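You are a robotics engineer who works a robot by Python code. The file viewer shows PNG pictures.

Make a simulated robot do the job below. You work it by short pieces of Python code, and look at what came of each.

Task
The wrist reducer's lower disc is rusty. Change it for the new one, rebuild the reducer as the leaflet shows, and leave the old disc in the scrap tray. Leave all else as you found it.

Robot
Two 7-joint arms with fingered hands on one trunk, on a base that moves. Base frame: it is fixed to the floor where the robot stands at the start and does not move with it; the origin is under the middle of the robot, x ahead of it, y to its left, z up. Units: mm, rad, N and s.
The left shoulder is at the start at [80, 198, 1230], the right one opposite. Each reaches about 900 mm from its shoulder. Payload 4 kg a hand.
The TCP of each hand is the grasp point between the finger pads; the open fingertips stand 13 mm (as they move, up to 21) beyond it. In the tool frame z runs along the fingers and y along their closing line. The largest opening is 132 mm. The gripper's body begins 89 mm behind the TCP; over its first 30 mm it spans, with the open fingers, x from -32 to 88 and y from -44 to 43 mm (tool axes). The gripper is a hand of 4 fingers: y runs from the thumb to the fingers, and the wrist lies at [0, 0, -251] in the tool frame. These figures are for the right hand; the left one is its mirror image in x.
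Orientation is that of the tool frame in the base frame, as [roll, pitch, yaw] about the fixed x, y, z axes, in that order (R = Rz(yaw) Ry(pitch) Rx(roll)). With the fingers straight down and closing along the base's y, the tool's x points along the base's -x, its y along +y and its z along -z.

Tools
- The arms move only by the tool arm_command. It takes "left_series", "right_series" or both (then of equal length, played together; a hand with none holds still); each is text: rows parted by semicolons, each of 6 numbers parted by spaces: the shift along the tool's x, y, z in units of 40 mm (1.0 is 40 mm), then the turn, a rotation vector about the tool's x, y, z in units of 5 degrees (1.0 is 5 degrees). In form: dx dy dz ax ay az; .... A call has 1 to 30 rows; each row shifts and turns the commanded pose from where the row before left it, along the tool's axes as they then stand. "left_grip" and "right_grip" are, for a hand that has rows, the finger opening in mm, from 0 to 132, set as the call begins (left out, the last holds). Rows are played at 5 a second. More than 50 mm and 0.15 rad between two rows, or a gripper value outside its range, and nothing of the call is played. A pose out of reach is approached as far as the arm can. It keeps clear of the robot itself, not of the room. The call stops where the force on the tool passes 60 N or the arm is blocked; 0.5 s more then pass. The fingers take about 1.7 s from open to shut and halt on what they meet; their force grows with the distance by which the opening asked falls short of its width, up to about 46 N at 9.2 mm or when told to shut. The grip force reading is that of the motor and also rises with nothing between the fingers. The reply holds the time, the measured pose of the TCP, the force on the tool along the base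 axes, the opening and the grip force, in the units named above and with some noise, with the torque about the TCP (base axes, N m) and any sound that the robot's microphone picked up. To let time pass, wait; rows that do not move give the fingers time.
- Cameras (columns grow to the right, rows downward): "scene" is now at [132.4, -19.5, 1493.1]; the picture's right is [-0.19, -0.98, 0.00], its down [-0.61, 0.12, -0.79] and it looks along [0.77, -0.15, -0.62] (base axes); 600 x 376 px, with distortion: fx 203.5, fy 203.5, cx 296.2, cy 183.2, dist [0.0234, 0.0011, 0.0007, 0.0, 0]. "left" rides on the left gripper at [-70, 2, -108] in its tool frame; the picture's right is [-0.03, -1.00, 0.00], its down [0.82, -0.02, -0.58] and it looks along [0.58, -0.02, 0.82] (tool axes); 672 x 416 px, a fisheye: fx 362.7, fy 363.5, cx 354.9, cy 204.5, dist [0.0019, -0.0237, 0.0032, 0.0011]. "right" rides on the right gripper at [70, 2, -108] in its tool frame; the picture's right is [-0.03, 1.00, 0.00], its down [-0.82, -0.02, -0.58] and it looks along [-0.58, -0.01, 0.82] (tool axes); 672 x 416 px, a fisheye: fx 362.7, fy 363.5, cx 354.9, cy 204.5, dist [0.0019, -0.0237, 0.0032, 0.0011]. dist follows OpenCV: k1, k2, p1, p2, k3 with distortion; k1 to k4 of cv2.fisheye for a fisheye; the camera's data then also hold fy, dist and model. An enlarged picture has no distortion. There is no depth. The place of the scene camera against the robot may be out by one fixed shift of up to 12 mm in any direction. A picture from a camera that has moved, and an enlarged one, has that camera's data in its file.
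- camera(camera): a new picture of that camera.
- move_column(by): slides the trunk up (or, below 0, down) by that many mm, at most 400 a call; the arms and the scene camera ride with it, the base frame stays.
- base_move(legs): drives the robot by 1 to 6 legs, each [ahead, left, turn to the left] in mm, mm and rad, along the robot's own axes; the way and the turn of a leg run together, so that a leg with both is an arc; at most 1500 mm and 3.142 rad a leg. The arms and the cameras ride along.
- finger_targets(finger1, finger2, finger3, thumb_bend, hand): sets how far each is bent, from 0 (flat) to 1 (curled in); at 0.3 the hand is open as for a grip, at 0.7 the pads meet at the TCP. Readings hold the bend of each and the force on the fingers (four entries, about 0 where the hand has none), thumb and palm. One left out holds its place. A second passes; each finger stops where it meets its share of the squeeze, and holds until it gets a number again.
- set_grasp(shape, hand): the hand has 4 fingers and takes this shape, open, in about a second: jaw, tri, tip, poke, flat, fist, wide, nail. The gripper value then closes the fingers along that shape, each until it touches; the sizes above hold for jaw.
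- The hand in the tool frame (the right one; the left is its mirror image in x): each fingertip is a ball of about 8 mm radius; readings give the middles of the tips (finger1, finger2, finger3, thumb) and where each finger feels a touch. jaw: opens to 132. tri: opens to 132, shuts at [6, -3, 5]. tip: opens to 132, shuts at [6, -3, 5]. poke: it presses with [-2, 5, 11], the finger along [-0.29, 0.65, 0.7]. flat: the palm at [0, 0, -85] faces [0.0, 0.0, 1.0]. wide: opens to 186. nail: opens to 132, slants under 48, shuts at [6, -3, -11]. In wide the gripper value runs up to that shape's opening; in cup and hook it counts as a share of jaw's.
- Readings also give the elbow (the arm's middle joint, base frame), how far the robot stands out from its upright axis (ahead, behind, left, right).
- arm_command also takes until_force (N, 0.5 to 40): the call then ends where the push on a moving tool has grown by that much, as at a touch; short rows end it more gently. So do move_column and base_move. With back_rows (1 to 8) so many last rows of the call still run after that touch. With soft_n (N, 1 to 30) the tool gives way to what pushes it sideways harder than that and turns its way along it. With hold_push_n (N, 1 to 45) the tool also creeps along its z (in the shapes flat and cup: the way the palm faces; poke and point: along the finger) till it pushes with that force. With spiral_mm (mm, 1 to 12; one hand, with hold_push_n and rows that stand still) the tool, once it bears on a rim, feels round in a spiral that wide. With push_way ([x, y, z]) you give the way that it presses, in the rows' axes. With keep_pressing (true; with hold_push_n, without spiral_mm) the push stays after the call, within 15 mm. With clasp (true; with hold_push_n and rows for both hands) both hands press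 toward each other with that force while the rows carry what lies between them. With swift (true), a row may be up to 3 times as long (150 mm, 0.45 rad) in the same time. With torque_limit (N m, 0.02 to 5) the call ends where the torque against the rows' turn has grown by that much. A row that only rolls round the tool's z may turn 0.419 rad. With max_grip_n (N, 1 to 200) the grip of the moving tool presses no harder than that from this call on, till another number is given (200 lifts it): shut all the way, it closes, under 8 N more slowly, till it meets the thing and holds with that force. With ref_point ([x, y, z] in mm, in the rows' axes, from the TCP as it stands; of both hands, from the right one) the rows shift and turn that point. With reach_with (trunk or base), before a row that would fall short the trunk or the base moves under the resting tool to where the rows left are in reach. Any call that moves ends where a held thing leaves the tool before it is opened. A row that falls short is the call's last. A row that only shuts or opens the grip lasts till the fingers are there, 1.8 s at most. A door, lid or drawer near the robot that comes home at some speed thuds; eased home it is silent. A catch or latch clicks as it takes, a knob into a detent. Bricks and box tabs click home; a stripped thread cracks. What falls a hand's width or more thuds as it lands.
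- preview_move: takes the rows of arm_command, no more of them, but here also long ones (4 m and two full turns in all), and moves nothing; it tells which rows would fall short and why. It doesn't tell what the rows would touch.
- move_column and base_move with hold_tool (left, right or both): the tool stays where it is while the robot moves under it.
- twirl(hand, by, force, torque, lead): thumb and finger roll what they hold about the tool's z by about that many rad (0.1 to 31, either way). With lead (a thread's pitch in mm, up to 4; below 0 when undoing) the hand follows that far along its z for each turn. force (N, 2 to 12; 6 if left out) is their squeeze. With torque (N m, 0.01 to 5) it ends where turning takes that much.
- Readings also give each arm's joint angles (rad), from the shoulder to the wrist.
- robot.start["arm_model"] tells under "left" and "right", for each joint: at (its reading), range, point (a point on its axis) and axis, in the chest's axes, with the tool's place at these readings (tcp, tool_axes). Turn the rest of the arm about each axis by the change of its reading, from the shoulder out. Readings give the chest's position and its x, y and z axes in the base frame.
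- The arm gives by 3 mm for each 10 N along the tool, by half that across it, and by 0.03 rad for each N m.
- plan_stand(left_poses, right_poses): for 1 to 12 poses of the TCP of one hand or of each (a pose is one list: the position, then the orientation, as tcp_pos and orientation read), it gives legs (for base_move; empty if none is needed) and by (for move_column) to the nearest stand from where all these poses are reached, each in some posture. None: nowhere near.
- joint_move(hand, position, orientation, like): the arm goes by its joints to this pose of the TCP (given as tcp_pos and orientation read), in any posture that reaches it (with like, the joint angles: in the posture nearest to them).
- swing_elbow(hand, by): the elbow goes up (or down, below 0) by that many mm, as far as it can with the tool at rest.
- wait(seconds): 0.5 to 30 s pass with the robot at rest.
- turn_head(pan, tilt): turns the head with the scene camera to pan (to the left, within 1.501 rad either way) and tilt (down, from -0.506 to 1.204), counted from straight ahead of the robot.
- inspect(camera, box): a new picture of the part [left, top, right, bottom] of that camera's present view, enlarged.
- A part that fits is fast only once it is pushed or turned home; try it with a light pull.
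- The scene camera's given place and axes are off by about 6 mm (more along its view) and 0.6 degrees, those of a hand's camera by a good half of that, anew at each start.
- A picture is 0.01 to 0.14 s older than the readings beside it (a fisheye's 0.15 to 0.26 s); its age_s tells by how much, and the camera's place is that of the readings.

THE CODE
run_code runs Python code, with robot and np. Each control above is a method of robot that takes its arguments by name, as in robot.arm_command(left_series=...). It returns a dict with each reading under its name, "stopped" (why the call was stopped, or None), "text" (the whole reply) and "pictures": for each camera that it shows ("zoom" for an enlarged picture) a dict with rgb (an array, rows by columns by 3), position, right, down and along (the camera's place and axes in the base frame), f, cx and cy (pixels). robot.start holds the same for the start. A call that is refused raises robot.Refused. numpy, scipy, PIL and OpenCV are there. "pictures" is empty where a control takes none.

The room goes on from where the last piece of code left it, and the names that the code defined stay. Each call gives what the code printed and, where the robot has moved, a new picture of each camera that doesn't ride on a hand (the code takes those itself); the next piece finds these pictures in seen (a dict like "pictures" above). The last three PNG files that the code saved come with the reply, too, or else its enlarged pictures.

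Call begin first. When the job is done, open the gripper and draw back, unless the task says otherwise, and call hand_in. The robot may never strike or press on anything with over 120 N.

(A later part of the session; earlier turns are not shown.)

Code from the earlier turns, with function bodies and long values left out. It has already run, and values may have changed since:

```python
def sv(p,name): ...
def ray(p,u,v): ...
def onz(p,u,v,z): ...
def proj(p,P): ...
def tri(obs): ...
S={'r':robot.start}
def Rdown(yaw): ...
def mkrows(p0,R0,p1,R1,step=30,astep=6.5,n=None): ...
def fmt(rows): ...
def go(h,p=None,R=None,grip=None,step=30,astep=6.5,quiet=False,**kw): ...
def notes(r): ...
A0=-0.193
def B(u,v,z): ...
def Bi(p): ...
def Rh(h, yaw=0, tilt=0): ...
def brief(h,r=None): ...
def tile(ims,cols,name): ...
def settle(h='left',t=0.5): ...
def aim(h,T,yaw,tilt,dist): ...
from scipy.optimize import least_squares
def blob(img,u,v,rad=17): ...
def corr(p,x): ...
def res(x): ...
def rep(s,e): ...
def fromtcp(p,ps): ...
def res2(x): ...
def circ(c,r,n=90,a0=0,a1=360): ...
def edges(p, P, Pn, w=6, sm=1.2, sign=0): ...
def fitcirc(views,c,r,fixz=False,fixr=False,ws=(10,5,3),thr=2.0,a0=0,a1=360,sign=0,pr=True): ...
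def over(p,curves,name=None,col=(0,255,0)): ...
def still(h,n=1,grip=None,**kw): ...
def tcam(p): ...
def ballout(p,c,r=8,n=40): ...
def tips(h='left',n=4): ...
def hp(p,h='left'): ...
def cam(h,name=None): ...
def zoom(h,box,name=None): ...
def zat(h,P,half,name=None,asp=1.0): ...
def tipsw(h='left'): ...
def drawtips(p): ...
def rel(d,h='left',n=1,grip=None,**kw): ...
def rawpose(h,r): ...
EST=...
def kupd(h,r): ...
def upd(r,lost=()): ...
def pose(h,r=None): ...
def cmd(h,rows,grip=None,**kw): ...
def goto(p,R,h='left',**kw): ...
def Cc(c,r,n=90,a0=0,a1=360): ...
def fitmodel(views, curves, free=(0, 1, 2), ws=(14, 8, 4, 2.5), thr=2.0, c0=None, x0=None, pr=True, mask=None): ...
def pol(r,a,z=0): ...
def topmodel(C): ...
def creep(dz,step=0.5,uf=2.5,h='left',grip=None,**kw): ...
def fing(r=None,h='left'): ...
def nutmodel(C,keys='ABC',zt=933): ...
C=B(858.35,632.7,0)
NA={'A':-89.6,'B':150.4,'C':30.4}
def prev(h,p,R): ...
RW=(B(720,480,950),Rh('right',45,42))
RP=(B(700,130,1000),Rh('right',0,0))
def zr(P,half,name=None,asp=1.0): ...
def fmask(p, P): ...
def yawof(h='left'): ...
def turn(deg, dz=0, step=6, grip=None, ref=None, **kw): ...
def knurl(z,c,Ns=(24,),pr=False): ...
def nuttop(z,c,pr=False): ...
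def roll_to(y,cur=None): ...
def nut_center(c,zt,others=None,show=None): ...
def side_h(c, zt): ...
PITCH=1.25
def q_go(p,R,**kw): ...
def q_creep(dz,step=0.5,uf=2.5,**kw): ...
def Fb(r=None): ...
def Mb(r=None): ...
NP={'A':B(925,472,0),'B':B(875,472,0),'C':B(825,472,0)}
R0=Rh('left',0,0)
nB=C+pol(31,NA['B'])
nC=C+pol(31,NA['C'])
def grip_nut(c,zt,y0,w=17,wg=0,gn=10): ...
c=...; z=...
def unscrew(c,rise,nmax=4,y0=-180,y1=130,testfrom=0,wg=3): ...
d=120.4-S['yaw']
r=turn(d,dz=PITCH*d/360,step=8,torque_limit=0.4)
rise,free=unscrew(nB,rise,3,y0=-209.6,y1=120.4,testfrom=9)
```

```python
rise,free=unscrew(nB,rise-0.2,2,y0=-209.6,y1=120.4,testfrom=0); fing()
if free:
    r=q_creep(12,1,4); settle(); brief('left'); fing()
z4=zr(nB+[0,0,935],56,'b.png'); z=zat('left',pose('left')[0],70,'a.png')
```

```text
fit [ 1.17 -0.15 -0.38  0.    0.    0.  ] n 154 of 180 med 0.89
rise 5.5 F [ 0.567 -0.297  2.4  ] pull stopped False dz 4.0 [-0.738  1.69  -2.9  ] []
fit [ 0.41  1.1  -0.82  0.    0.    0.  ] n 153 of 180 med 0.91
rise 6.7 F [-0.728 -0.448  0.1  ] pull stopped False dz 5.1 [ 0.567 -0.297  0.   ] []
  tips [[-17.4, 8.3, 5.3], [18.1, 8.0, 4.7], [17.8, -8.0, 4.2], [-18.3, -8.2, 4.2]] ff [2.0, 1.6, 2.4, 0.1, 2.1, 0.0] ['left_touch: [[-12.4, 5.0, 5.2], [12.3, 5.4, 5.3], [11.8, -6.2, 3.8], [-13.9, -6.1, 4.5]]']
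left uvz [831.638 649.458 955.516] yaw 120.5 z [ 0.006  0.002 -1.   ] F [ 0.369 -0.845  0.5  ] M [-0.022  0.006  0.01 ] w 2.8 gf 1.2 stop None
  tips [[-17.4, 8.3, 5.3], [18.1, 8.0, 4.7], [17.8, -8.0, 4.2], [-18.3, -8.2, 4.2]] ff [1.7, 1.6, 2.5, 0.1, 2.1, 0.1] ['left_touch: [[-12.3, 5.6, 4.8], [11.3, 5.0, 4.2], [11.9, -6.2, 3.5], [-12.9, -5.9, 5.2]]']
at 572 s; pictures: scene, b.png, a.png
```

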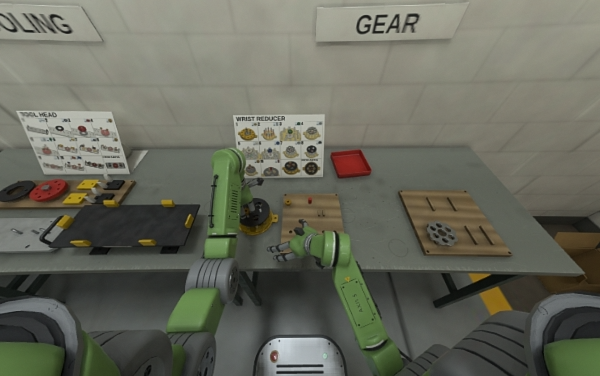

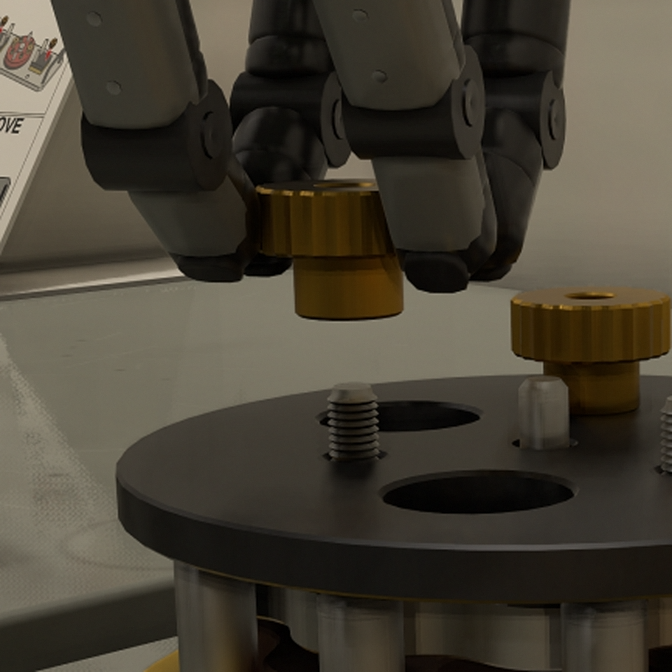

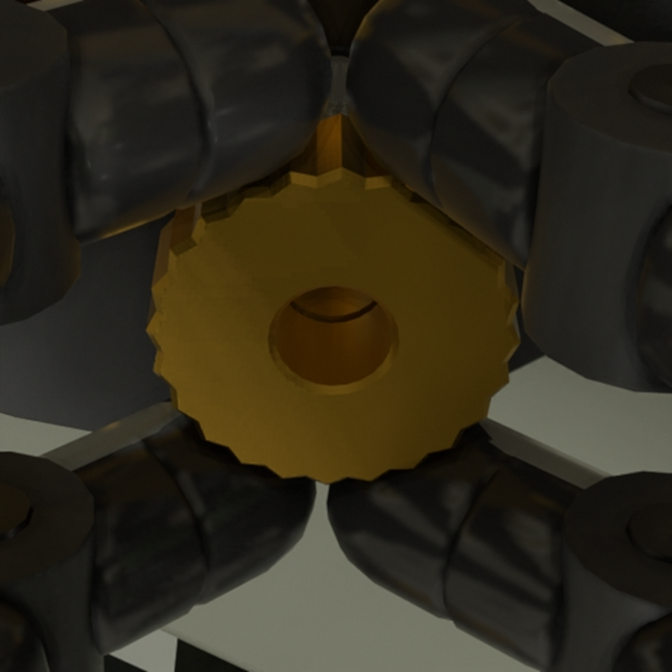

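```python
def release_nut():
    b=S['r']['left_bend']
    upd(robot.finger_targets(finger2=0.62,thumb_bend=0.60,hand='left')); fing()
    upd(robot.finger_targets(finger1=0.62,finger3=0.62,hand='left')); fing()
def place_nut(k):
    rel((0,0,20),n=3); goto(*RP,h='right'); roll_to(0)
    goto(NP[k]+[0,0,975],R0,step=20); goto(NP[k]+[0,0,897],R0,step=15); fing()
    r=creep(-16,0.5,2.0); fing()
    release_nut(); r=q_creep(22,2,3); settle(); fing()
    z=zat('left',NP[k]+[0,0,885],90,'b.png')
    x=nut_center(NP[k],888.3); NP[k]=NP[k]+B(x[0],x[1],0)
NP['B']=B(868,468,0); NP['C']=B(818,468,0)
place_nut('B')
```

```text
right uvz [702.111 131.365 998.588] yaw 0.2 z [-0.001  0.004 -1.   ] F [0.61  0.527 0.3  ] M [-0.006  0.029 -0.05 ] w 131.8 gf 0.1 stop None
left uvz [867.955 467.031 975.   ] yaw 0.2 z [ 0.003 -0.002 -1.   ] F [-0.077  0.393 -0.7  ] M [ 0.043 -0.012 -0.01 ] w 2.8 gf 1.1 stop None
left uvz [868.606 468.961 896.773] yaw -0.2 z [ 0.001 -0.    -1.   ] F [-0.237 -0.352 -0.5  ] M [-0.02  -0.055 -0.01 ] w 2.8 gf 0.7 stop None
  tips [[-17.4, 8.3, 5.3], [18.1, 8.0, 4.7], [17.8, -8.0, 4.2], [-18.3, -8.2, 4.2]] ff [1.8, 1.5, 2.2, 0.0, 2.1, 0.0] ['left_touch: [[-12.8, 6.3, 4.7], [11.9, 4.9, 5.5], [12.4, -5.1, 4.4], [-13.0, -6.0, 5.6]]']
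left uvz [868.77  470.057 888.178] yaw -0.3 z [ 0.002 -0.001 -1.   ] F [-0.649 -0.331  0.8  ] M [-0.02  -0.004 -0.01 ] w 2.8 gf 1.1 stop stopped in row 19 (left hand): the force on the tool changed by as much as was asked; the commanded pose now lies on the row's line, as far along as the tool got
    ["stopped in row 19 (left hand): the force on the tool changed by as much as was asked; the commanded pose now lies on the row's line, as far along as the tool got"]
  tips [[-17.4, 8.3, 5.3], [18.1, 8.0, 4.7], [18.1, -8.8, 3.6], [-18.3, -8.2, 4.2]] ff [1.8, 1.6, 2.3, 0.0, 2.1, 0.0] ['left_touch: [[-11.7, 6.4, 5.1], [11.5, 4.6, 4.7], [11.6, -6.1, 5.0], [-12.4, -6.1, 4.8]]']
  tips [[-18.0, 9.7, 5.4], [18.3, 14.8, 5.2], [18.2, -8.3, 5.3], [-18.5, -22.9, 5.1]] ff [1.6, 0.0, 1.7, 0.1, 0.0, 0.0] ['left_touch: [[-12.8, 7.2, 5.4], -, [12.1, -6.3, 5.3], -]']
  tips [[-18.0, 17.8, 4.9], [17.7, 22.3, 5.1], [17.6, -17.6, 5.3], [-19.2, -24.3, 5.0]] ff [0.0, 0.0, 0.0, 0.0, 0.0, 0.0] []
  tips [[-18.1, 20.4, 5.0], [17.7, 22.3, 5.1], [17.7, -21.0, 6.0], [-19.0, -25.1, 4.8]] ff [0.1, 0.0, 0.1, 0.0, 0.1, 0.0] []
fit [0.55 2.52 0.87 0.   0.   0.  ] n 164 of 180 med 1.55
at 594 s; pictures: scene, b.png
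```

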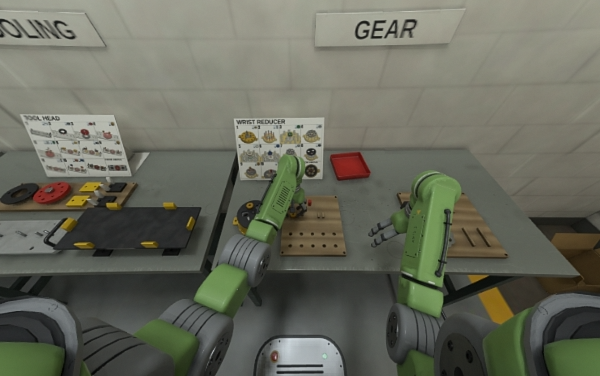

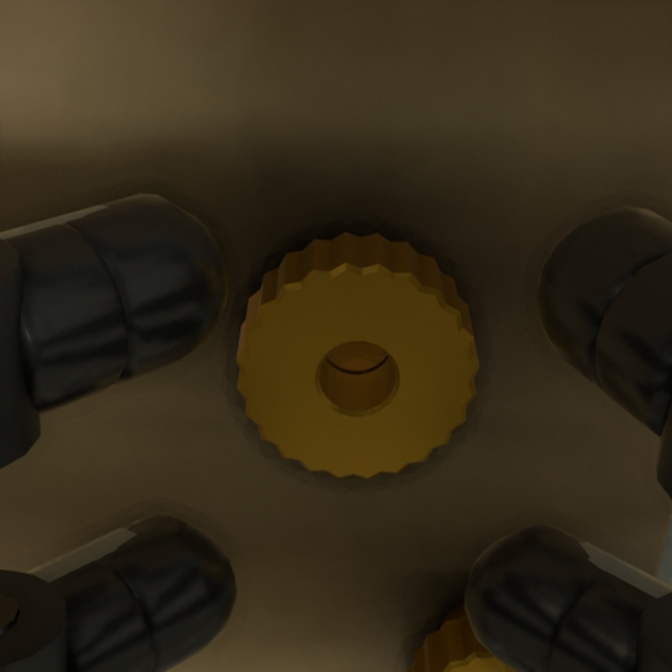

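```python
goto(B(868,480,975),R0,grip=17); goto(nC+[0,0,965],R0); S['yaw']=0
goto(*RW,h='right')
rise,free=unscrew(nC,0,2,y0=-149.6,y1=125,testfrom=9)
rise,free=unscrew(nC,rise,2,y0=-190,y1=125,testfrom=9)
z4=zr(nC+[0,0,928],56,'b.png')
```

```text
left uvz [867.681 480.021 974.053] yaw 0.1 z [-0.001  0.002 -1.   ] F [ 0.254 -0.256  0.7  ] M [-0.033  0.014  0.01 ] w 15.8 gf 0.1 stop None
left uvz [884.633 648.5   967.168] yaw 0.3 z [-0.004  0.004 -1.   ] F [ 0.019 -0.098  0.1  ] M [-0.012  0.008  0.   ] w 15.8 gf 0.0 stop None
right uvz [719.985 480.565 949.042] yaw 45.1 z [ 0.473  0.471 -0.744] F [-0.002 -0.51  -0.8  ] M [-0.004  0.02   0.   ] w 131.8 gf 0.1 stop None
fit [-0.34 -0.9   0.21  0.    0.    0.  ] n 166 of 180 med 0.68
rise 1.0 F [ 0.429 -0.629  0.1  ]
fit [ 0.18  0.6  -0.65  0.    0.    0.  ] n 155 of 180 med 0.64
rise 1.9 F [-0.115  0.589  2.   ]
fit [ 1.09  0.48 -0.6   0.    0.    0.  ] n 151 of 180 med 0.65
rise 3.0 F [-1.001 -0.094  1.3  ]
fit [-0.08  0.15 -1.53  0.    0.    0.  ] n 150 of 180 med 0.75
rise 4.1 F [ 0.352 -0.237  1.4  ]
at 684 s; pictures: scene, b.png
```

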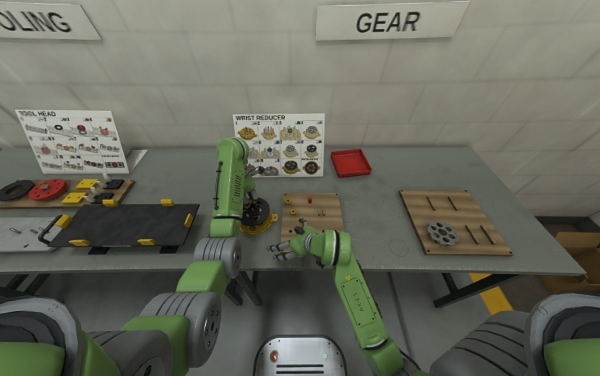

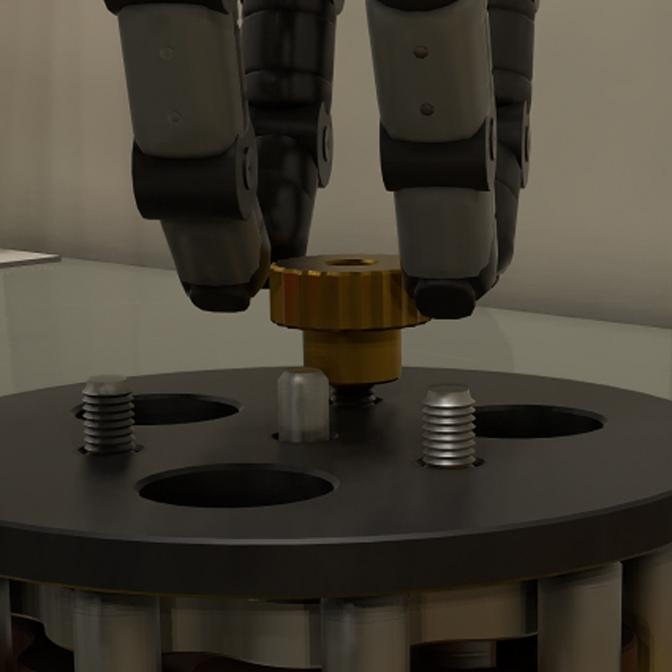

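```python
rise,free=unscrew(nC,rise-0.3,1,y0=-190,y1=125,testfrom=9)
rise,free=unscrew(nC,rise,2,y0=-190,y1=125,testfrom=0); fing()
if free:
    r=q_creep(12,1,4); settle(); brief('left'); fing()
z4=zr(nC+[0,0,935],56,'b.png'); z=zat('left',pose('left')[0],70,'a.png')
```

```text
fit [ 0.1   1.62 -0.79  0.    0.    0.  ] n 152 of 180 med 0.90
rise 4.9 F [-0.277 -0.666  1.4  ]
fit [1.19 1.63 0.04 0.   0.   0.  ] n 150 of 180 med 0.79
rise 6.0 F [ 0.979 -0.318 -0.9  ] pull stopped False dz 5.5 [ 0.158  0.235 -0.2  ] []
  tips [[-18.2, 8.1, 5.3], [18.1, 8.7, 3.9], [17.7, -7.8, 4.0], [-18.7, -7.8, 5.3]] ff [1.9, 1.3, 2.3, 0.0, 2.2, 0.0] ['left_touch: [[-13.1, 6.1, 5.4], [11.4, 5.5, 3.7], [11.8, -6.1, 3.9], [-12.4, -6.3, 5.1]]']
left uvz [885.864 649.485 955.75 ] yaw 125.2 z [ 0.001  0.003 -1.   ] F [ 0.06   0.215 -1.   ] M [ 0.01   0.002 -0.02 ] w 2.7 gf 0.9 stop None
  tips [[-18.2, 8.1, 5.3], [18.1, 8.7, 3.9], [17.7, -7.8, 4.0], [-18.7, -7.8, 5.3]] ff [1.6, 1.4, 2.3, 0.0, 2.1, 0.0] ['left_touch: [[-11.5, 5.9, 5.4], [11.4, 5.9, 4.2], [11.8, -5.9, 4.5], [-12.0, -5.9, 5.2]]']
at 733 s; pictures: scene, b.png, a.png
```

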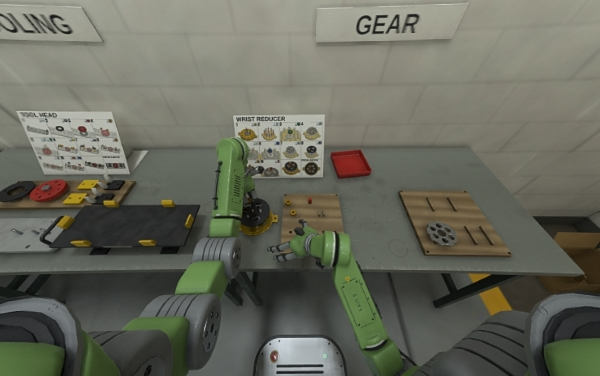

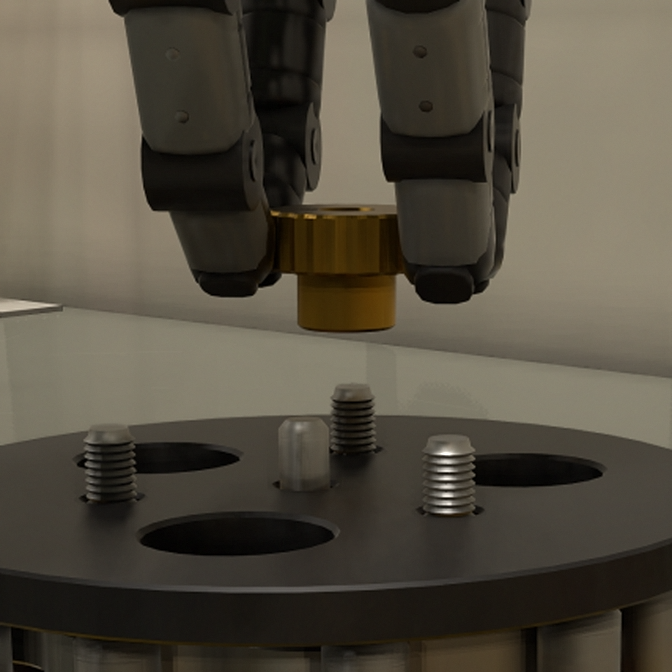

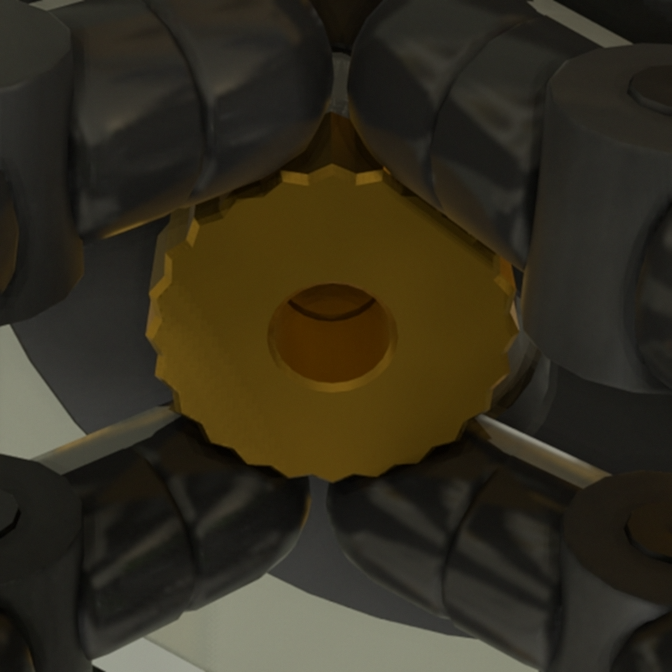

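```python
place_nut('C')
goto(B(830,520,985),R0,grip=60); goto(C+B(0,0,985),R0); S['yaw']=0
r=upd(robot.set_grasp(shape='wide',hand='left')); fing()
for w in [186,160,150,140,130]:
    still('left',2,w); settle(); print(S['r']['left_width'],S['r']['left_fingertips'])
still('left',2,155)
z=zat('left',C+[0,0,913],150,'a.png')
```

```text
right uvz [701.346 129.823 999.362] yaw 0.1 z [ 0.004  0.003 -1.   ] F [-0.156  0.275  0.2  ] M [0.01  0.002 0.01 ] w 131.8 gf 0.1 stop None
left uvz [817.835 467.05  975.848] yaw 0.0 z [ 0.001  0.    -1.   ] F [-0.12  -0.431 -0.9  ] M [0.016 0.023 0.01 ] w 2.6 gf 1.0 stop None
left uvz [816.871 467.977 896.519] yaw 0.0 z [ 0. -0. -1.] F [ 0.177  0.137 -0.8  ] M [-0.004  0.02   0.03 ] w 2.6 gf 0.6 stop None
  tips [[-18.2, 8.1, 5.3], [18.1, 8.7, 3.9], [17.7, -7.8, 4.0], [-18.7, -7.8, 5.3]] ff [1.6, 1.4, 2.2, 0.1, 2.0, 0.0] ['left_touch: [[-12.5, 6.8, 5.0], [11.6, 6.5, 4.3], [13.0, -5.8, 3.9], [-12.3, -5.7, 4.8]]']
left uvz [817.439 468.891 889.672] yaw 0.1 z [ 0.    -0.001 -1.   ] F [-0.021 -0.412 -0.4  ] M [ 0.018  0.014 -0.01 ] w 2.7 gf 1.3 stop stopped in row 18 (left hand): the force on the tool changed by as much as was asked; the commanded pose now lies on the row's line, as far along as the tool got
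    ["stopped in row 18 (left hand): the force on the tool changed by as much as was asked; the commanded pose now lies on the row's line, as far along as the tool got"]
  tips [[-18.2, 8.1, 5.3], [18.1, 8.7, 3.9], [17.6, -8.8, 4.1], [-18.5, -8.6, 4.8]] ff [1.7, 1.4, 2.4, 0.0, 2.3, 0.1] ['left_touch: [[-12.3, 6.8, 5.2], [11.8, 5.5, 3.3], [12.9, -5.7, 3.9], [-12.5, -6.0, 5.4]]']
  tips [[-18.4, 9.2, 4.9], [18.2, 15.2, 4.0], [18.2, -8.8, 5.1], [-17.8, -22.4, 4.1]] ff [1.4, 0.1, 1.3, 0.1, 0.0, 0.1] ['left_touch: [[-12.8, 5.7, 5.0], -, [11.8, -5.8, 5.0], -]']
  tips [[-17.7, 18.9, 5.1], [18.0, 21.0, 4.8], [18.2, -20.1, 5.0], [-18.2, -24.0, 6.5]] ff [0.0, 0.1, 0.0, 0.1, 0.1, 0.0] []
  tips [[-18.0, 21.1, 5.2], [18.0, 21.0, 4.8], [18.8, -21.2, 5.1], [-18.6, -25.1, 6.1]] ff [0.0, 0.1, 0.0, 0.0, 0.1, 0.0] []
fit [-0.58 -0.39  1.07  0.    0.    0.  ] n 162 of 180 med 1.50
left uvz [829.977 518.617 985.092] yaw 0.1 z [ 0.    -0.001 -1.   ] F [-0.079 -0.117 -0.4  ] M [-0.018 -0.014  0.03 ] w 59.2 gf 0.1 stop None
left uvz [857.92  633.166 985.898] yaw -0.2 z [-0.     0.002 -1.   ] F [-0.352  0.237  0.4  ] M [-0.022  0.006 -0.01 ] w 59.2 gf 0.0 stop None
  tips [[-18.1, 100.2, -11.9], [18.0, 101.1, -12.1], [17.8, -100.8, -13.0], [-18.3, -95.1, -7.9]] ff [0.1, 0.1, 0.0, 0.0, 0.0, 0.0] []
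184.4 [[-18.3, 101.9, -12.7], [18.0, 101.1, -12.1], [18.9, -101.5, -12.2], [-17.5, -99.6, -13.9]]
160.2 [[-17.8, 88.6, -3.3], [18.5, 88.7, -4.0], [18.7, -88.2, -4.4], [-18.5, -87.7, -4.2]]
147.3 [[-17.2, 83.3, 0.1], [18.4, 82.8, 0.0], [17.7, -83.0, 0.7], [-17.7, -82.8, 0.6]]
135.4 [[-17.6, 77.4, 2.4], [18.1, 77.9, 2.6], [18.5, -78.3, 3.9], [-17.6, -77.4, 3.9]]
128.8 [[-17.5, 73.3, 6.0], [18.3, 72.5, 4.8], [17.5, -72.8, 6.2], [-18.6, -72.4, 4.8]]
at 767 s; pictures: scene, b.png, a.png
```

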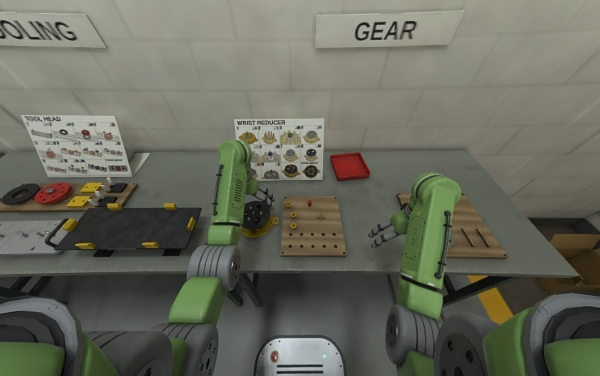

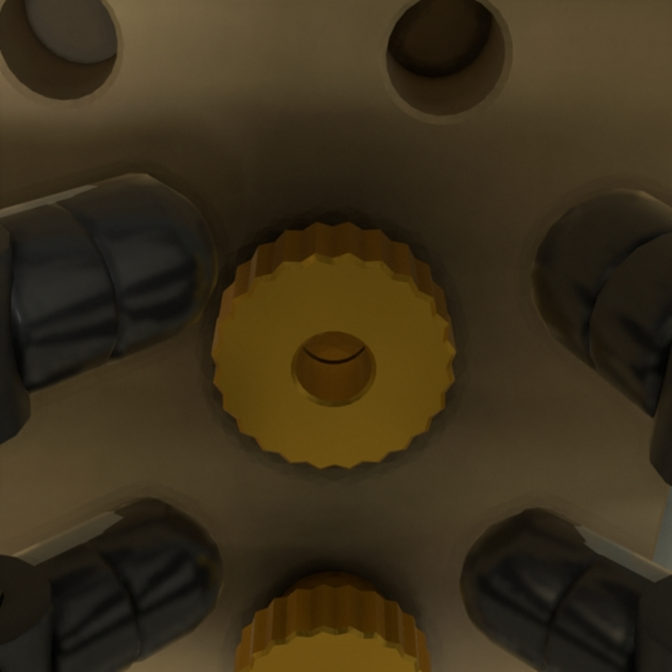

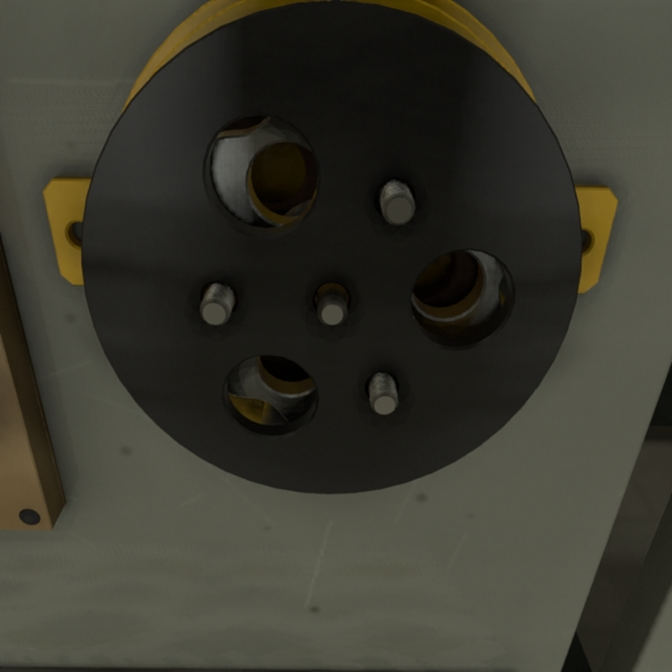

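```python
zs=zoom('scene',[385,175,525,263],'a.png')
rb=S['r']['robot x, y, heading']; print(rb,Bi([rb[0],rb[1],0]))
sc=cam('scene')
for uv in [(441,234),(350,165),(294,232),(310,202)]: print(uv,Bi(onz(sc,*uv,880)))
def robpos():
    rb=S['r']['robot x, y, heading']; q=Bi([rb[0],rb[1],0]); return q[0],q[1],rb[2]-A0
def drive(u,v):
    u0,v0,a=robpos(); du,dv=u-u0,v-v0
    r=robot.base_move(legs=[[float(du*np.cos(a)+dv*np.sin(a)),float(-du*np.sin(a)+dv*np.cos(a)),float(-a)]])
    for h in EST: EST[h]['v']+=1e4; EST[h]['vr']+=1
    upd(r); settle(); print('robot',np.array(robpos()),r['stopped']); brief('left',r); return r
print(robpos())
```

```text
[369.0, 381.3, -0.191] [289.014 444.996   0.   ]
(441, 234) [ 788.5   -111.117  880.   ]
(350, 165) [1172.114  172.447  880.   ]
(294, 232) [792.623 457.006 880.   ]
(310, 202) [937.392 388.061 880.   ]
(np.float64(289.01398009749715), np.float64(444.9961902176282), 0.0020000000000000018)
at 767 s; pictures: a.png
```

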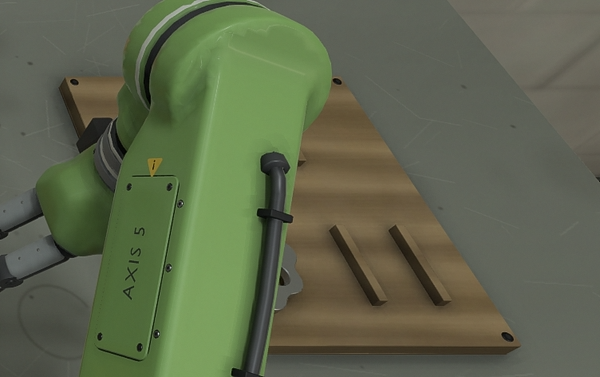

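```python
r=upd(robot.turn_head(pan=-0.9,tilt=0.9))
p=cam('scene','a.png')
```

```text
at 769 s; pictures: scene, a.png
```

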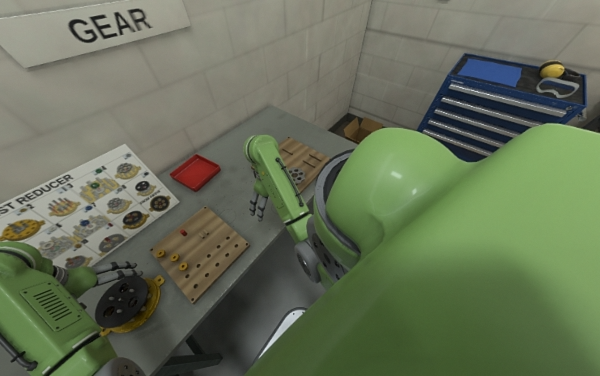

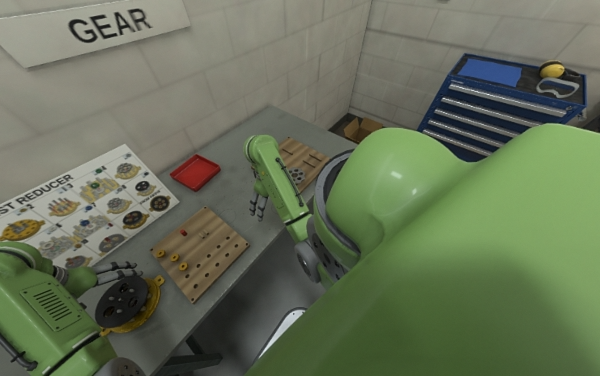

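```python
print(Bi(onz(p,450,75,950)),Bi(onz(p,580,105,950)))
r=upd(robot.turn_head(pan=0,tilt=0.85))
r=upd(robot.set_grasp(shape='jaw',hand='left'))
goto(B(780,633,1000),R0)
drive(295,-200)
D0=B(775,-100,885)
V=[]
for yaw,tilt,dist,T in [(0,-30,230,D0),(0,0,210,D0),(-60,0,210,D0),(50,0,210,D0),(0,-15,330,B(860,-190,880))]:
    p,R=aim('left',T,yaw,tilt,dist); p[2]=max(p[2],950); goto(p,R)
    V.append(zat('left',T,110 if dist<300 else 200))
tile([v['rgb'] for v in V],3,'a.png')
```

```text
[  466.274 -1425.361   950.   ] [ -181.479 -1440.132   950.   ]
left uvz [780.177 633.401 999.888] yaw 0.0 z [ 0.     0.001 -1.   ] F [0.649 0.331 0.   ] M [ 0.022 -0.006 -0.02 ] w 131.4 gf 0.2 stop None
robot [ 286.21  -201.75    -0.015] None
left uvz [785.517 -18.659 999.75 ] yaw -0.7 z [-0.002 -0.002 -1.   ] F [0.06  0.215 0.8  ] M [-0.014 -0.033  0.02 ] w 131.4 gf 0.0 stop None
left uvz [763.504 -96.666 984.005] yaw -0.2 z [-0.449  0.004 -0.893] F [ 0.819 -1.063  0.9  ] M [-0.014  0.018  0.01 ] w 131.4 gf 0.1 stop None
    ['left hand out of reach, approached as far as the arm can: row 5 (row 5: joint 4, 6 at its end (1 is at the shoulder); short by 9.0 mm and 0.052 rad)']
left uvz [763.333 -96.54  984.053] yaw -0.2 z [-0.449  0.004 -0.893] F [-0.062 -0.725 -0.8  ] M [ 0.027 -0.035  0.   ] w 131.4 gf 0.1 stop None
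left uvz [723.761 -99.365 950.478] yaw 0.2 z [-0.    -0.003 -1.   ] F [ 1.156 -0.182  0.8  ] M [ 0.024  0.035 -0.02 ] w 131.4 gf 0.0 stop None
left uvz [748.438 -55.679 950.146] yaw -60.0 z [-0.001 -0.003 -1.   ] F [-0.058  0.294 -0.4  ] M [ 0.006  0.022 -0.01 ] w 131.4 gf 0.0 stop None
left uvz [ 743.839 -140.757  950.787] yaw 49.9 z [-0.001  0.    -1.   ] F [0.06  0.215 0.1  ] M [-0.01  -0.053  0.   ] w 131.4 gf 0.1 stop None
left uvz [ 783.938 -193.303 1067.096] yaw 0.2 z [-0.256  0.002 -0.967] F [-0.866 -0.781 -0.5  ] M [0.028 0.016 0.   ] w 131.4 gf 0.0 stop None
at 793 s; pictures: scene
```

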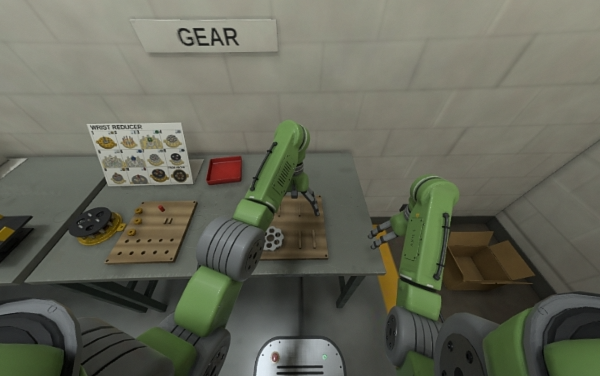

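View /workdir/runs/start0/a.png

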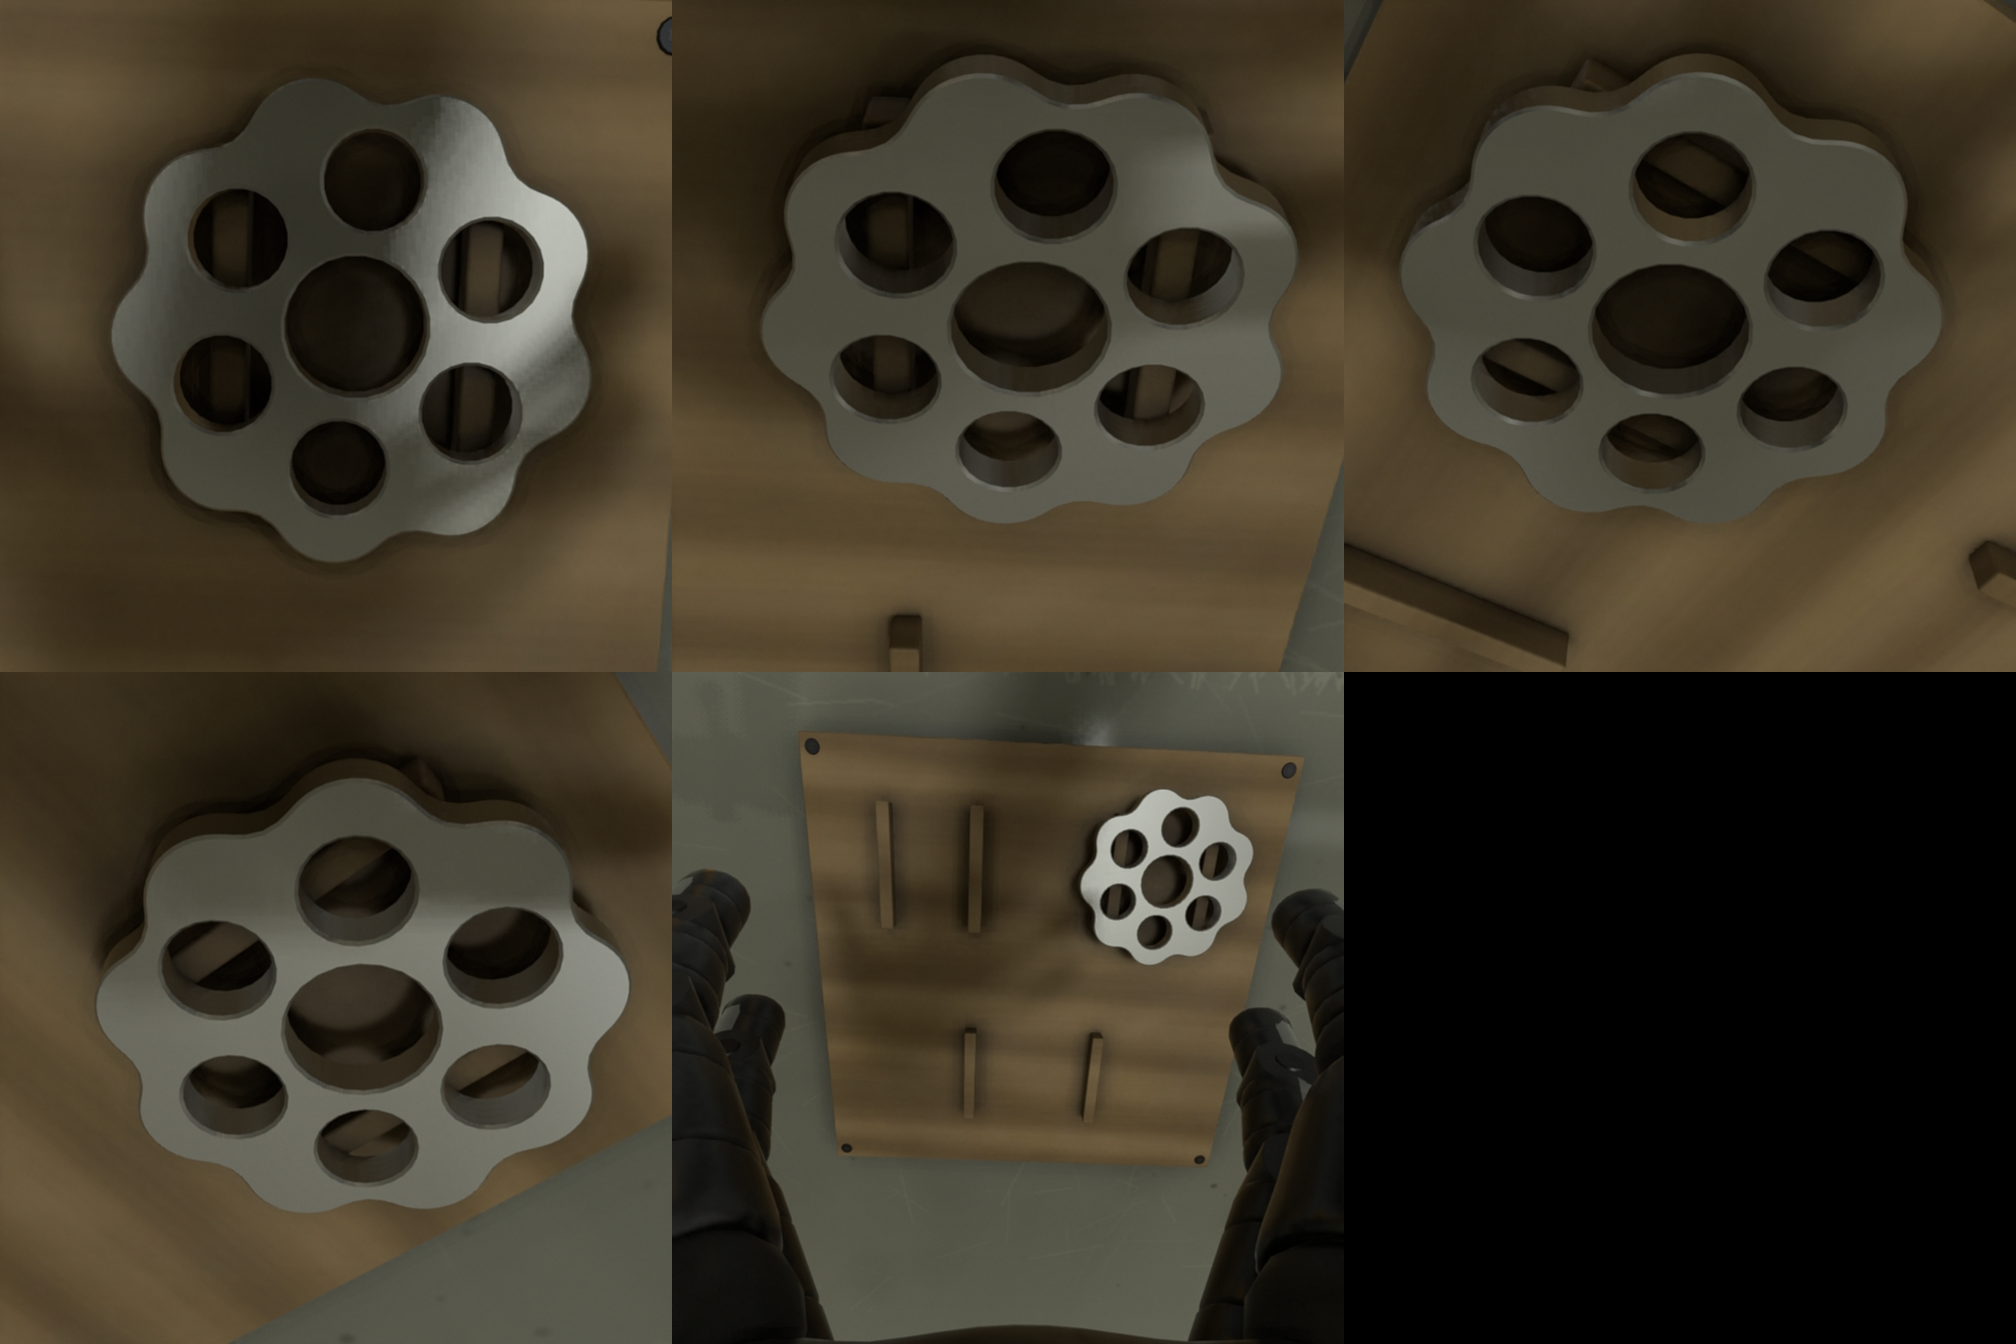

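```python
X,e=tri([(V[0],357,326),(V[1],1030-672,328),(V[2],1670-1344,329),(V[3],362,1029-672),(V[4],1166-672,881-672)]); print(Bi(X),e)
Dn=X.copy()
cs=[]
for v in V[:4]:
    c,r=fitcirc([v],Dn,15.3,fixz=True,ws=(12,6,3)); cs.append(c)
# holes in the view from above
v=V[0]; c0=cs[0]; angs=[]
for uv in [(374,180),(491,269),(471,413),(338,467),(223,384),(238,239)]:
    c,r=fitcirc([v],onz(v,*uv,Dn[2]),11,fixz=True,ws=(8,4,3),pr=False); d=Bi(c-c0); angs.append(np.degrees(np.arctan2(d[1],d[0]))); print('hole r %.2f at %.2f ang %.2f'%(r,np.hypot(*d[:2]),angs[-1]))
# outline
th=np.arange(0,360,1.0)
def outline(c,ph,co,th=th,off=0):
    t=np.radians(th-ph)*9; r=co[0]+off+sum(co[k]*np.cos(k*t) for k in range(1,len(co)))
    a=np.radians(th)+A0; return np.array(c)+np.stack([r*np.cos(a),r*np.sin(a),0*a],1)
d=Bi(onz(v,111,333,Dn[2])-c0); ph=np.degrees(np.arctan2(d[1],d[0])); print(ph,np.hypot(*d[:2]))
par=np.array([ph,49,3,0,0,0,0.])
for w in (14,8,4,3):
    q,n,st=edges(v,outline(c0+B(*par[5:7],0),par[0],par[1:5]),outline(c0+B(*par[5:7],0),par[0],par[1:5],off=.5),w)
    s=least_squares(lambda y:(((proj(v,outline(c0+B(*y[5:7],0),y[0],y[1:5]))-q)*n).sum(1))[st>1.5],par,loss='cauchy'); par=s.x
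print(par,np.median(abs(s.fun)),len(s.fun))
over(v,[outline(c0+B(*par[5:7],0),par[0],par[1:5])[::3]],'a.png')
v=V[4]
for n,uv in dict(a1=(883,803),a2=(887,927),b1=(976,807),b2=(974,931),c1=(970,1032),c2=(968,1117),d1=(1096,1038),d2=(1088,1121)).items(): print(n,Bi(onz(v,uv[0]-672,uv[1]-672,Dn[2]-8)))
for uv in [(812,746),(1289,770),(846,1148),(1199,1160)]: print(Bi(onz(v,uv[0]-672,uv[1]-672,868.3)))
print(Bi(tri([(V[1],905-672,648),(V[4],970-672,1032-672)])[0]))
```

```text
[771.075 -96.037 889.598] [0.22, 1.0, 0.51, 0.54, 0.84]
circle [770.66 -96.75 889.6 ] r 14.57 n 114 med 0.36
circle [770.17 -96.32 889.6 ] r 15.28 n 117 med 0.23
circle [771.09 -97.01 889.6 ] r 15.27 n 120 med 0.24
circle [771.62 -95.54 889.6 ] r 15.50 n 114 med 0.68
hole r 10.38 at 30.38 ang 174.16
hole r 11.19 at 30.99 ang 112.91
hole r 10.83 at 31.58 ang 54.16
hole r 10.46 at 31.79 ang -5.24
hole r 10.44 at 31.27 ang -64.29
hole r 9.96 at 30.08 ang -125.44
-86.5107200996554 51.925141745683014
[-85.565  49.603   2.901  -0.309  -0.048   0.767   0.115] 0.7278033961158394 360
a1 [ 733.523 -266.519  881.598]
a2 [ 806.911 -268.014  881.598]
b1 [ 733.854 -211.824  881.598]
b2 [ 807.736 -212.142  881.598]
c1 [ 878.858 -214.101  881.598]
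c2 [ 948.294 -214.992  881.598]
d1 [ 880.833 -125.582  881.598]
d2 [ 949.318 -124.638  881.598]
[ 703.372 -309.627  868.3  ]
[706.348 -23.66  868.3  ]
[ 988.92  -313.168  868.3  ]
[992.995 -27.144 868.3  ]
[ 885.458 -169.57   873.457]
at 793 s; pictures: a.png
```

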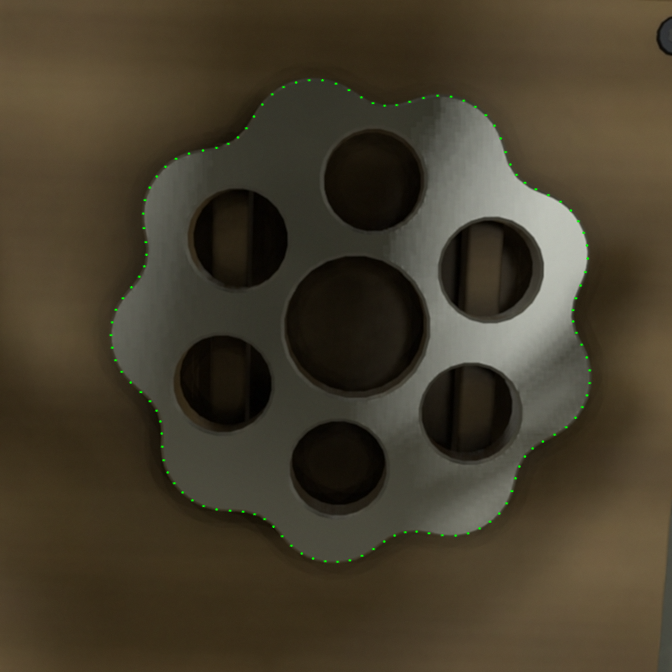

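```python
DCO=np.array([49.55,2.9,-0.31,-0.05]); Dn=B(770.9,-96.4,889.6); Dn_ph=-5.5
RAIL_D=B(770.5,-239.7,0); RAIL_C=B(914.5,-170,0)
goto(B(790,-20,1000),R0)
drive(297,445)
r=upd(robot.set_grasp(shape='wide',hand='left'))
goto(C+B(0,0,985),R0,grip=160); S['yaw']=0
def covermodel(C,zt=913.3,ph=0):
    M=[Cc(C+[0,0,zt],67.7,180)]
    for a in (90.4,210.4,330.4): M.append(Cc(C+pol(36,a+ph,zt),14.8,50))
    return M
def studmodel(C,zt=923.5):
    return [Cc(C+[0,0,zt],2.8,24)]+[Cc(C+pol(31,a,zt),2.9,24) for a in NA.values()]
z=zat('left',C+[0,0,913],160)
x,cv=fitmodel(z,covermodel(C)[:1],ws=(25,12,6,3),c0=C); x,cv=fitmodel(z,covermodel(C)+studmodel(C),free=(0,1,2,3),x0=x,ws=(6,4,3),c0=C)
over(z,[c[::2] for c in cv],'a.png');
```

```text
left uvz [790.426 -19.409 999.603] yaw -0.1 z [-0.001  0.    -1.   ] F [0.294 0.058 0.   ] M [-0.017  0.037 -0.03 ] w 131.4 gf 0.0 stop None
robot [293.526 445.369   0.004] None
left uvz [791.62  633.322 998.9  ] yaw 0.9 z [-0.004  0.002 -1.   ] F [-0.666  0.277 -0.2  ] M [0.004 0.031 0.02 ] w 131.4 gf 0.1 stop None
left uvz [858.439 632.963 985.124] yaw 0.1 z [-0.002  0.001 -1.   ] F [0.043 0.824 0.4  ] M [0.008 0.012 0.   ] w 156.5 gf 0.1 stop None
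fit [ 0.9  -0.4  -1.11  0.    0.    0.  ] n 180 of 180 med 0.23
fit [ 0.98 -0.4  -1.03  0.12  0.    0.  ] n 340 of 426 med 0.47
at 803 s; pictures: scene, a.png
```

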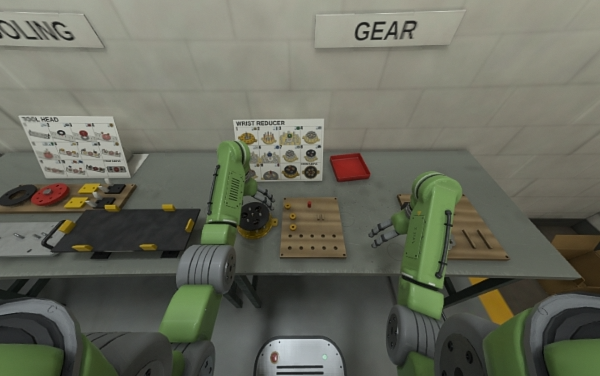

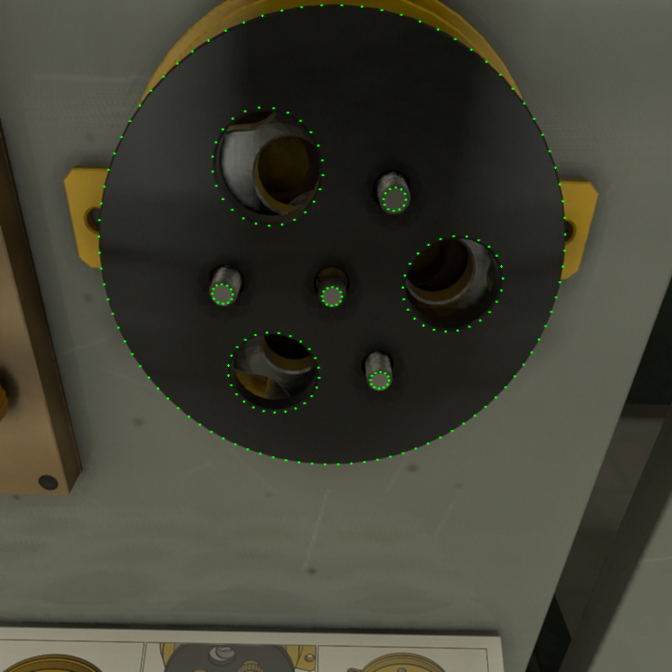

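```python
goto(*RW,h='right')
C1=C+B(0.6,-0.3,0)
goto(C1+[0,0,935],R0,grip=148)
r=creep(-20.3,2,3)
still('left',3,138); settle(); fing()
zr(C+[0,0,912],105,'b.png');
```

```text
right uvz [718.497 480.661 950.843] yaw 45.0 z [ 0.471  0.473 -0.744] F [0.335 0.371 0.4  ] M [0.   0.   0.01] w 131.8 gf 0.1 stop None
left uvz [858.676 631.51  934.413] yaw -0.0 z [-0.     0.001 -1.   ] F [-0.706 -0.036  0.7  ] M [-0.01  -0.002  0.   ] w 147.4 gf 0.0 stop None
left uvz [858.928 631.583 914.279] yaw 0.0 z [ 0.     0.001 -1.   ] F [0.608 0.017 0.   ] M [-0.049 -0.01   0.   ] w 147.4 gf 0.0 stop None
  tips [[-18.1, 76.9, 3.4], [18.6, 76.8, 3.6], [18.1, -76.8, 4.2], [-18.7, -77.0, 3.0]] ff [0.1, 0.0, 0.0, 0.0, 0.0, 0.0] []
at 812 s; pictures: scene, b.png
```

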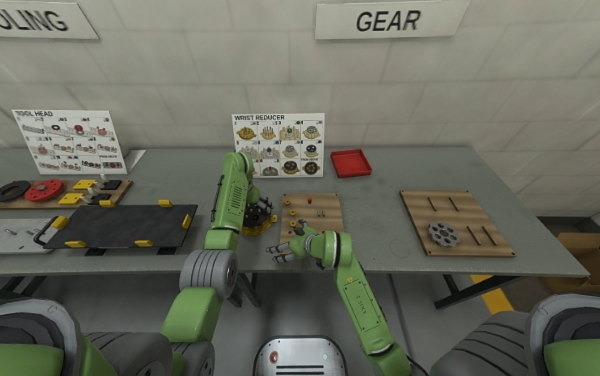

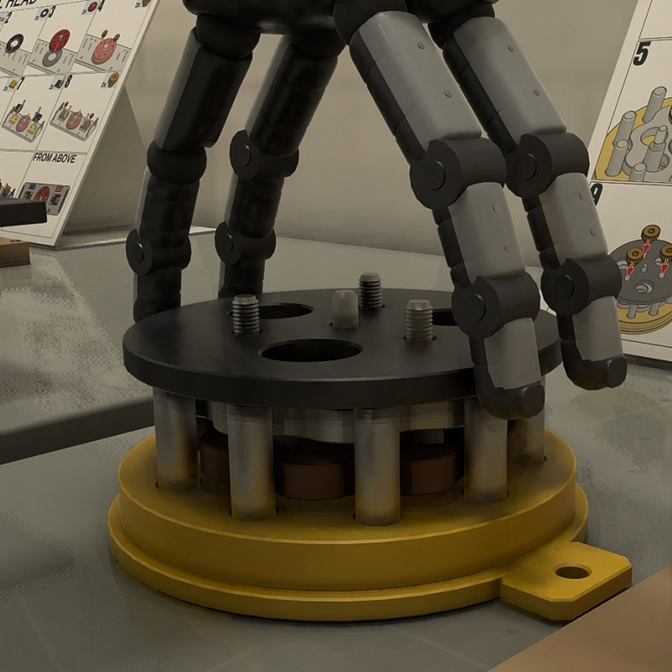

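```python
r=still('left',3,122,max_grip_n=20); settle(); brief('left'); fing()
S['cover_pick']=pose('left')
zc0=zat('left',C+[0,0,913],200,'a.png')
r=creep(6,0.5,10); settle(); brief('left'); fing()
zr(C+[0,0,912],105,'b.png');
```

```text
left uvz [859.062 631.696 914.509] yaw 0.0 z [ 0.     0.001 -1.   ] F [ 1.939 -0.538  2.7  ] M [ 0.029  0.006 -0.05 ] w 129.0 gf 20.0 stop None
  tips [[-18.2, 70.7, 5.7], [17.9, 69.9, 6.2], [17.7, -70.5, 6.7], [-20.0, -72.6, 6.6]] ff [18.8, 18.3, 18.7, 0.0, 18.3, 0.1] ['left_touch: [[-18.0, 65.1, 2.7], [17.7, 65.3, 3.0], [17.0, -66.6, 2.2], [-18.2, -65.4, 1.2]]']
left uvz [859.063 631.807 920.274] yaw 0.0 z [ 0.     0.001 -1.   ] F [ 0.314 -0.041 -1.9  ] M [ 0.01   0.002 -0.03 ] w 129.2 gf 19.7 stop None
left uvz [859.063 631.807 920.274] yaw 0.0 z [ 0.     0.001 -1.   ] F [-0.529  0.1   -2.9  ] M [ 0.006 -0.029  0.03 ] w 129.2 gf 19.5 stop None
  tips [[-18.2, 70.7, 5.7], [17.9, 69.9, 6.2], [17.7, -70.5, 6.7], [-18.1, -71.6, 6.5]] ff [19.4, 18.8, 20.1, 0.0, 18.1, 0.0] ['left_touch: [[-18.6, 65.4, 3.3], [16.7, 65.3, 2.5], [17.0, -66.1, 3.2], [-17.7, -66.6, 1.7]]']
at 817 s; pictures: scene, a.png, b.png
```

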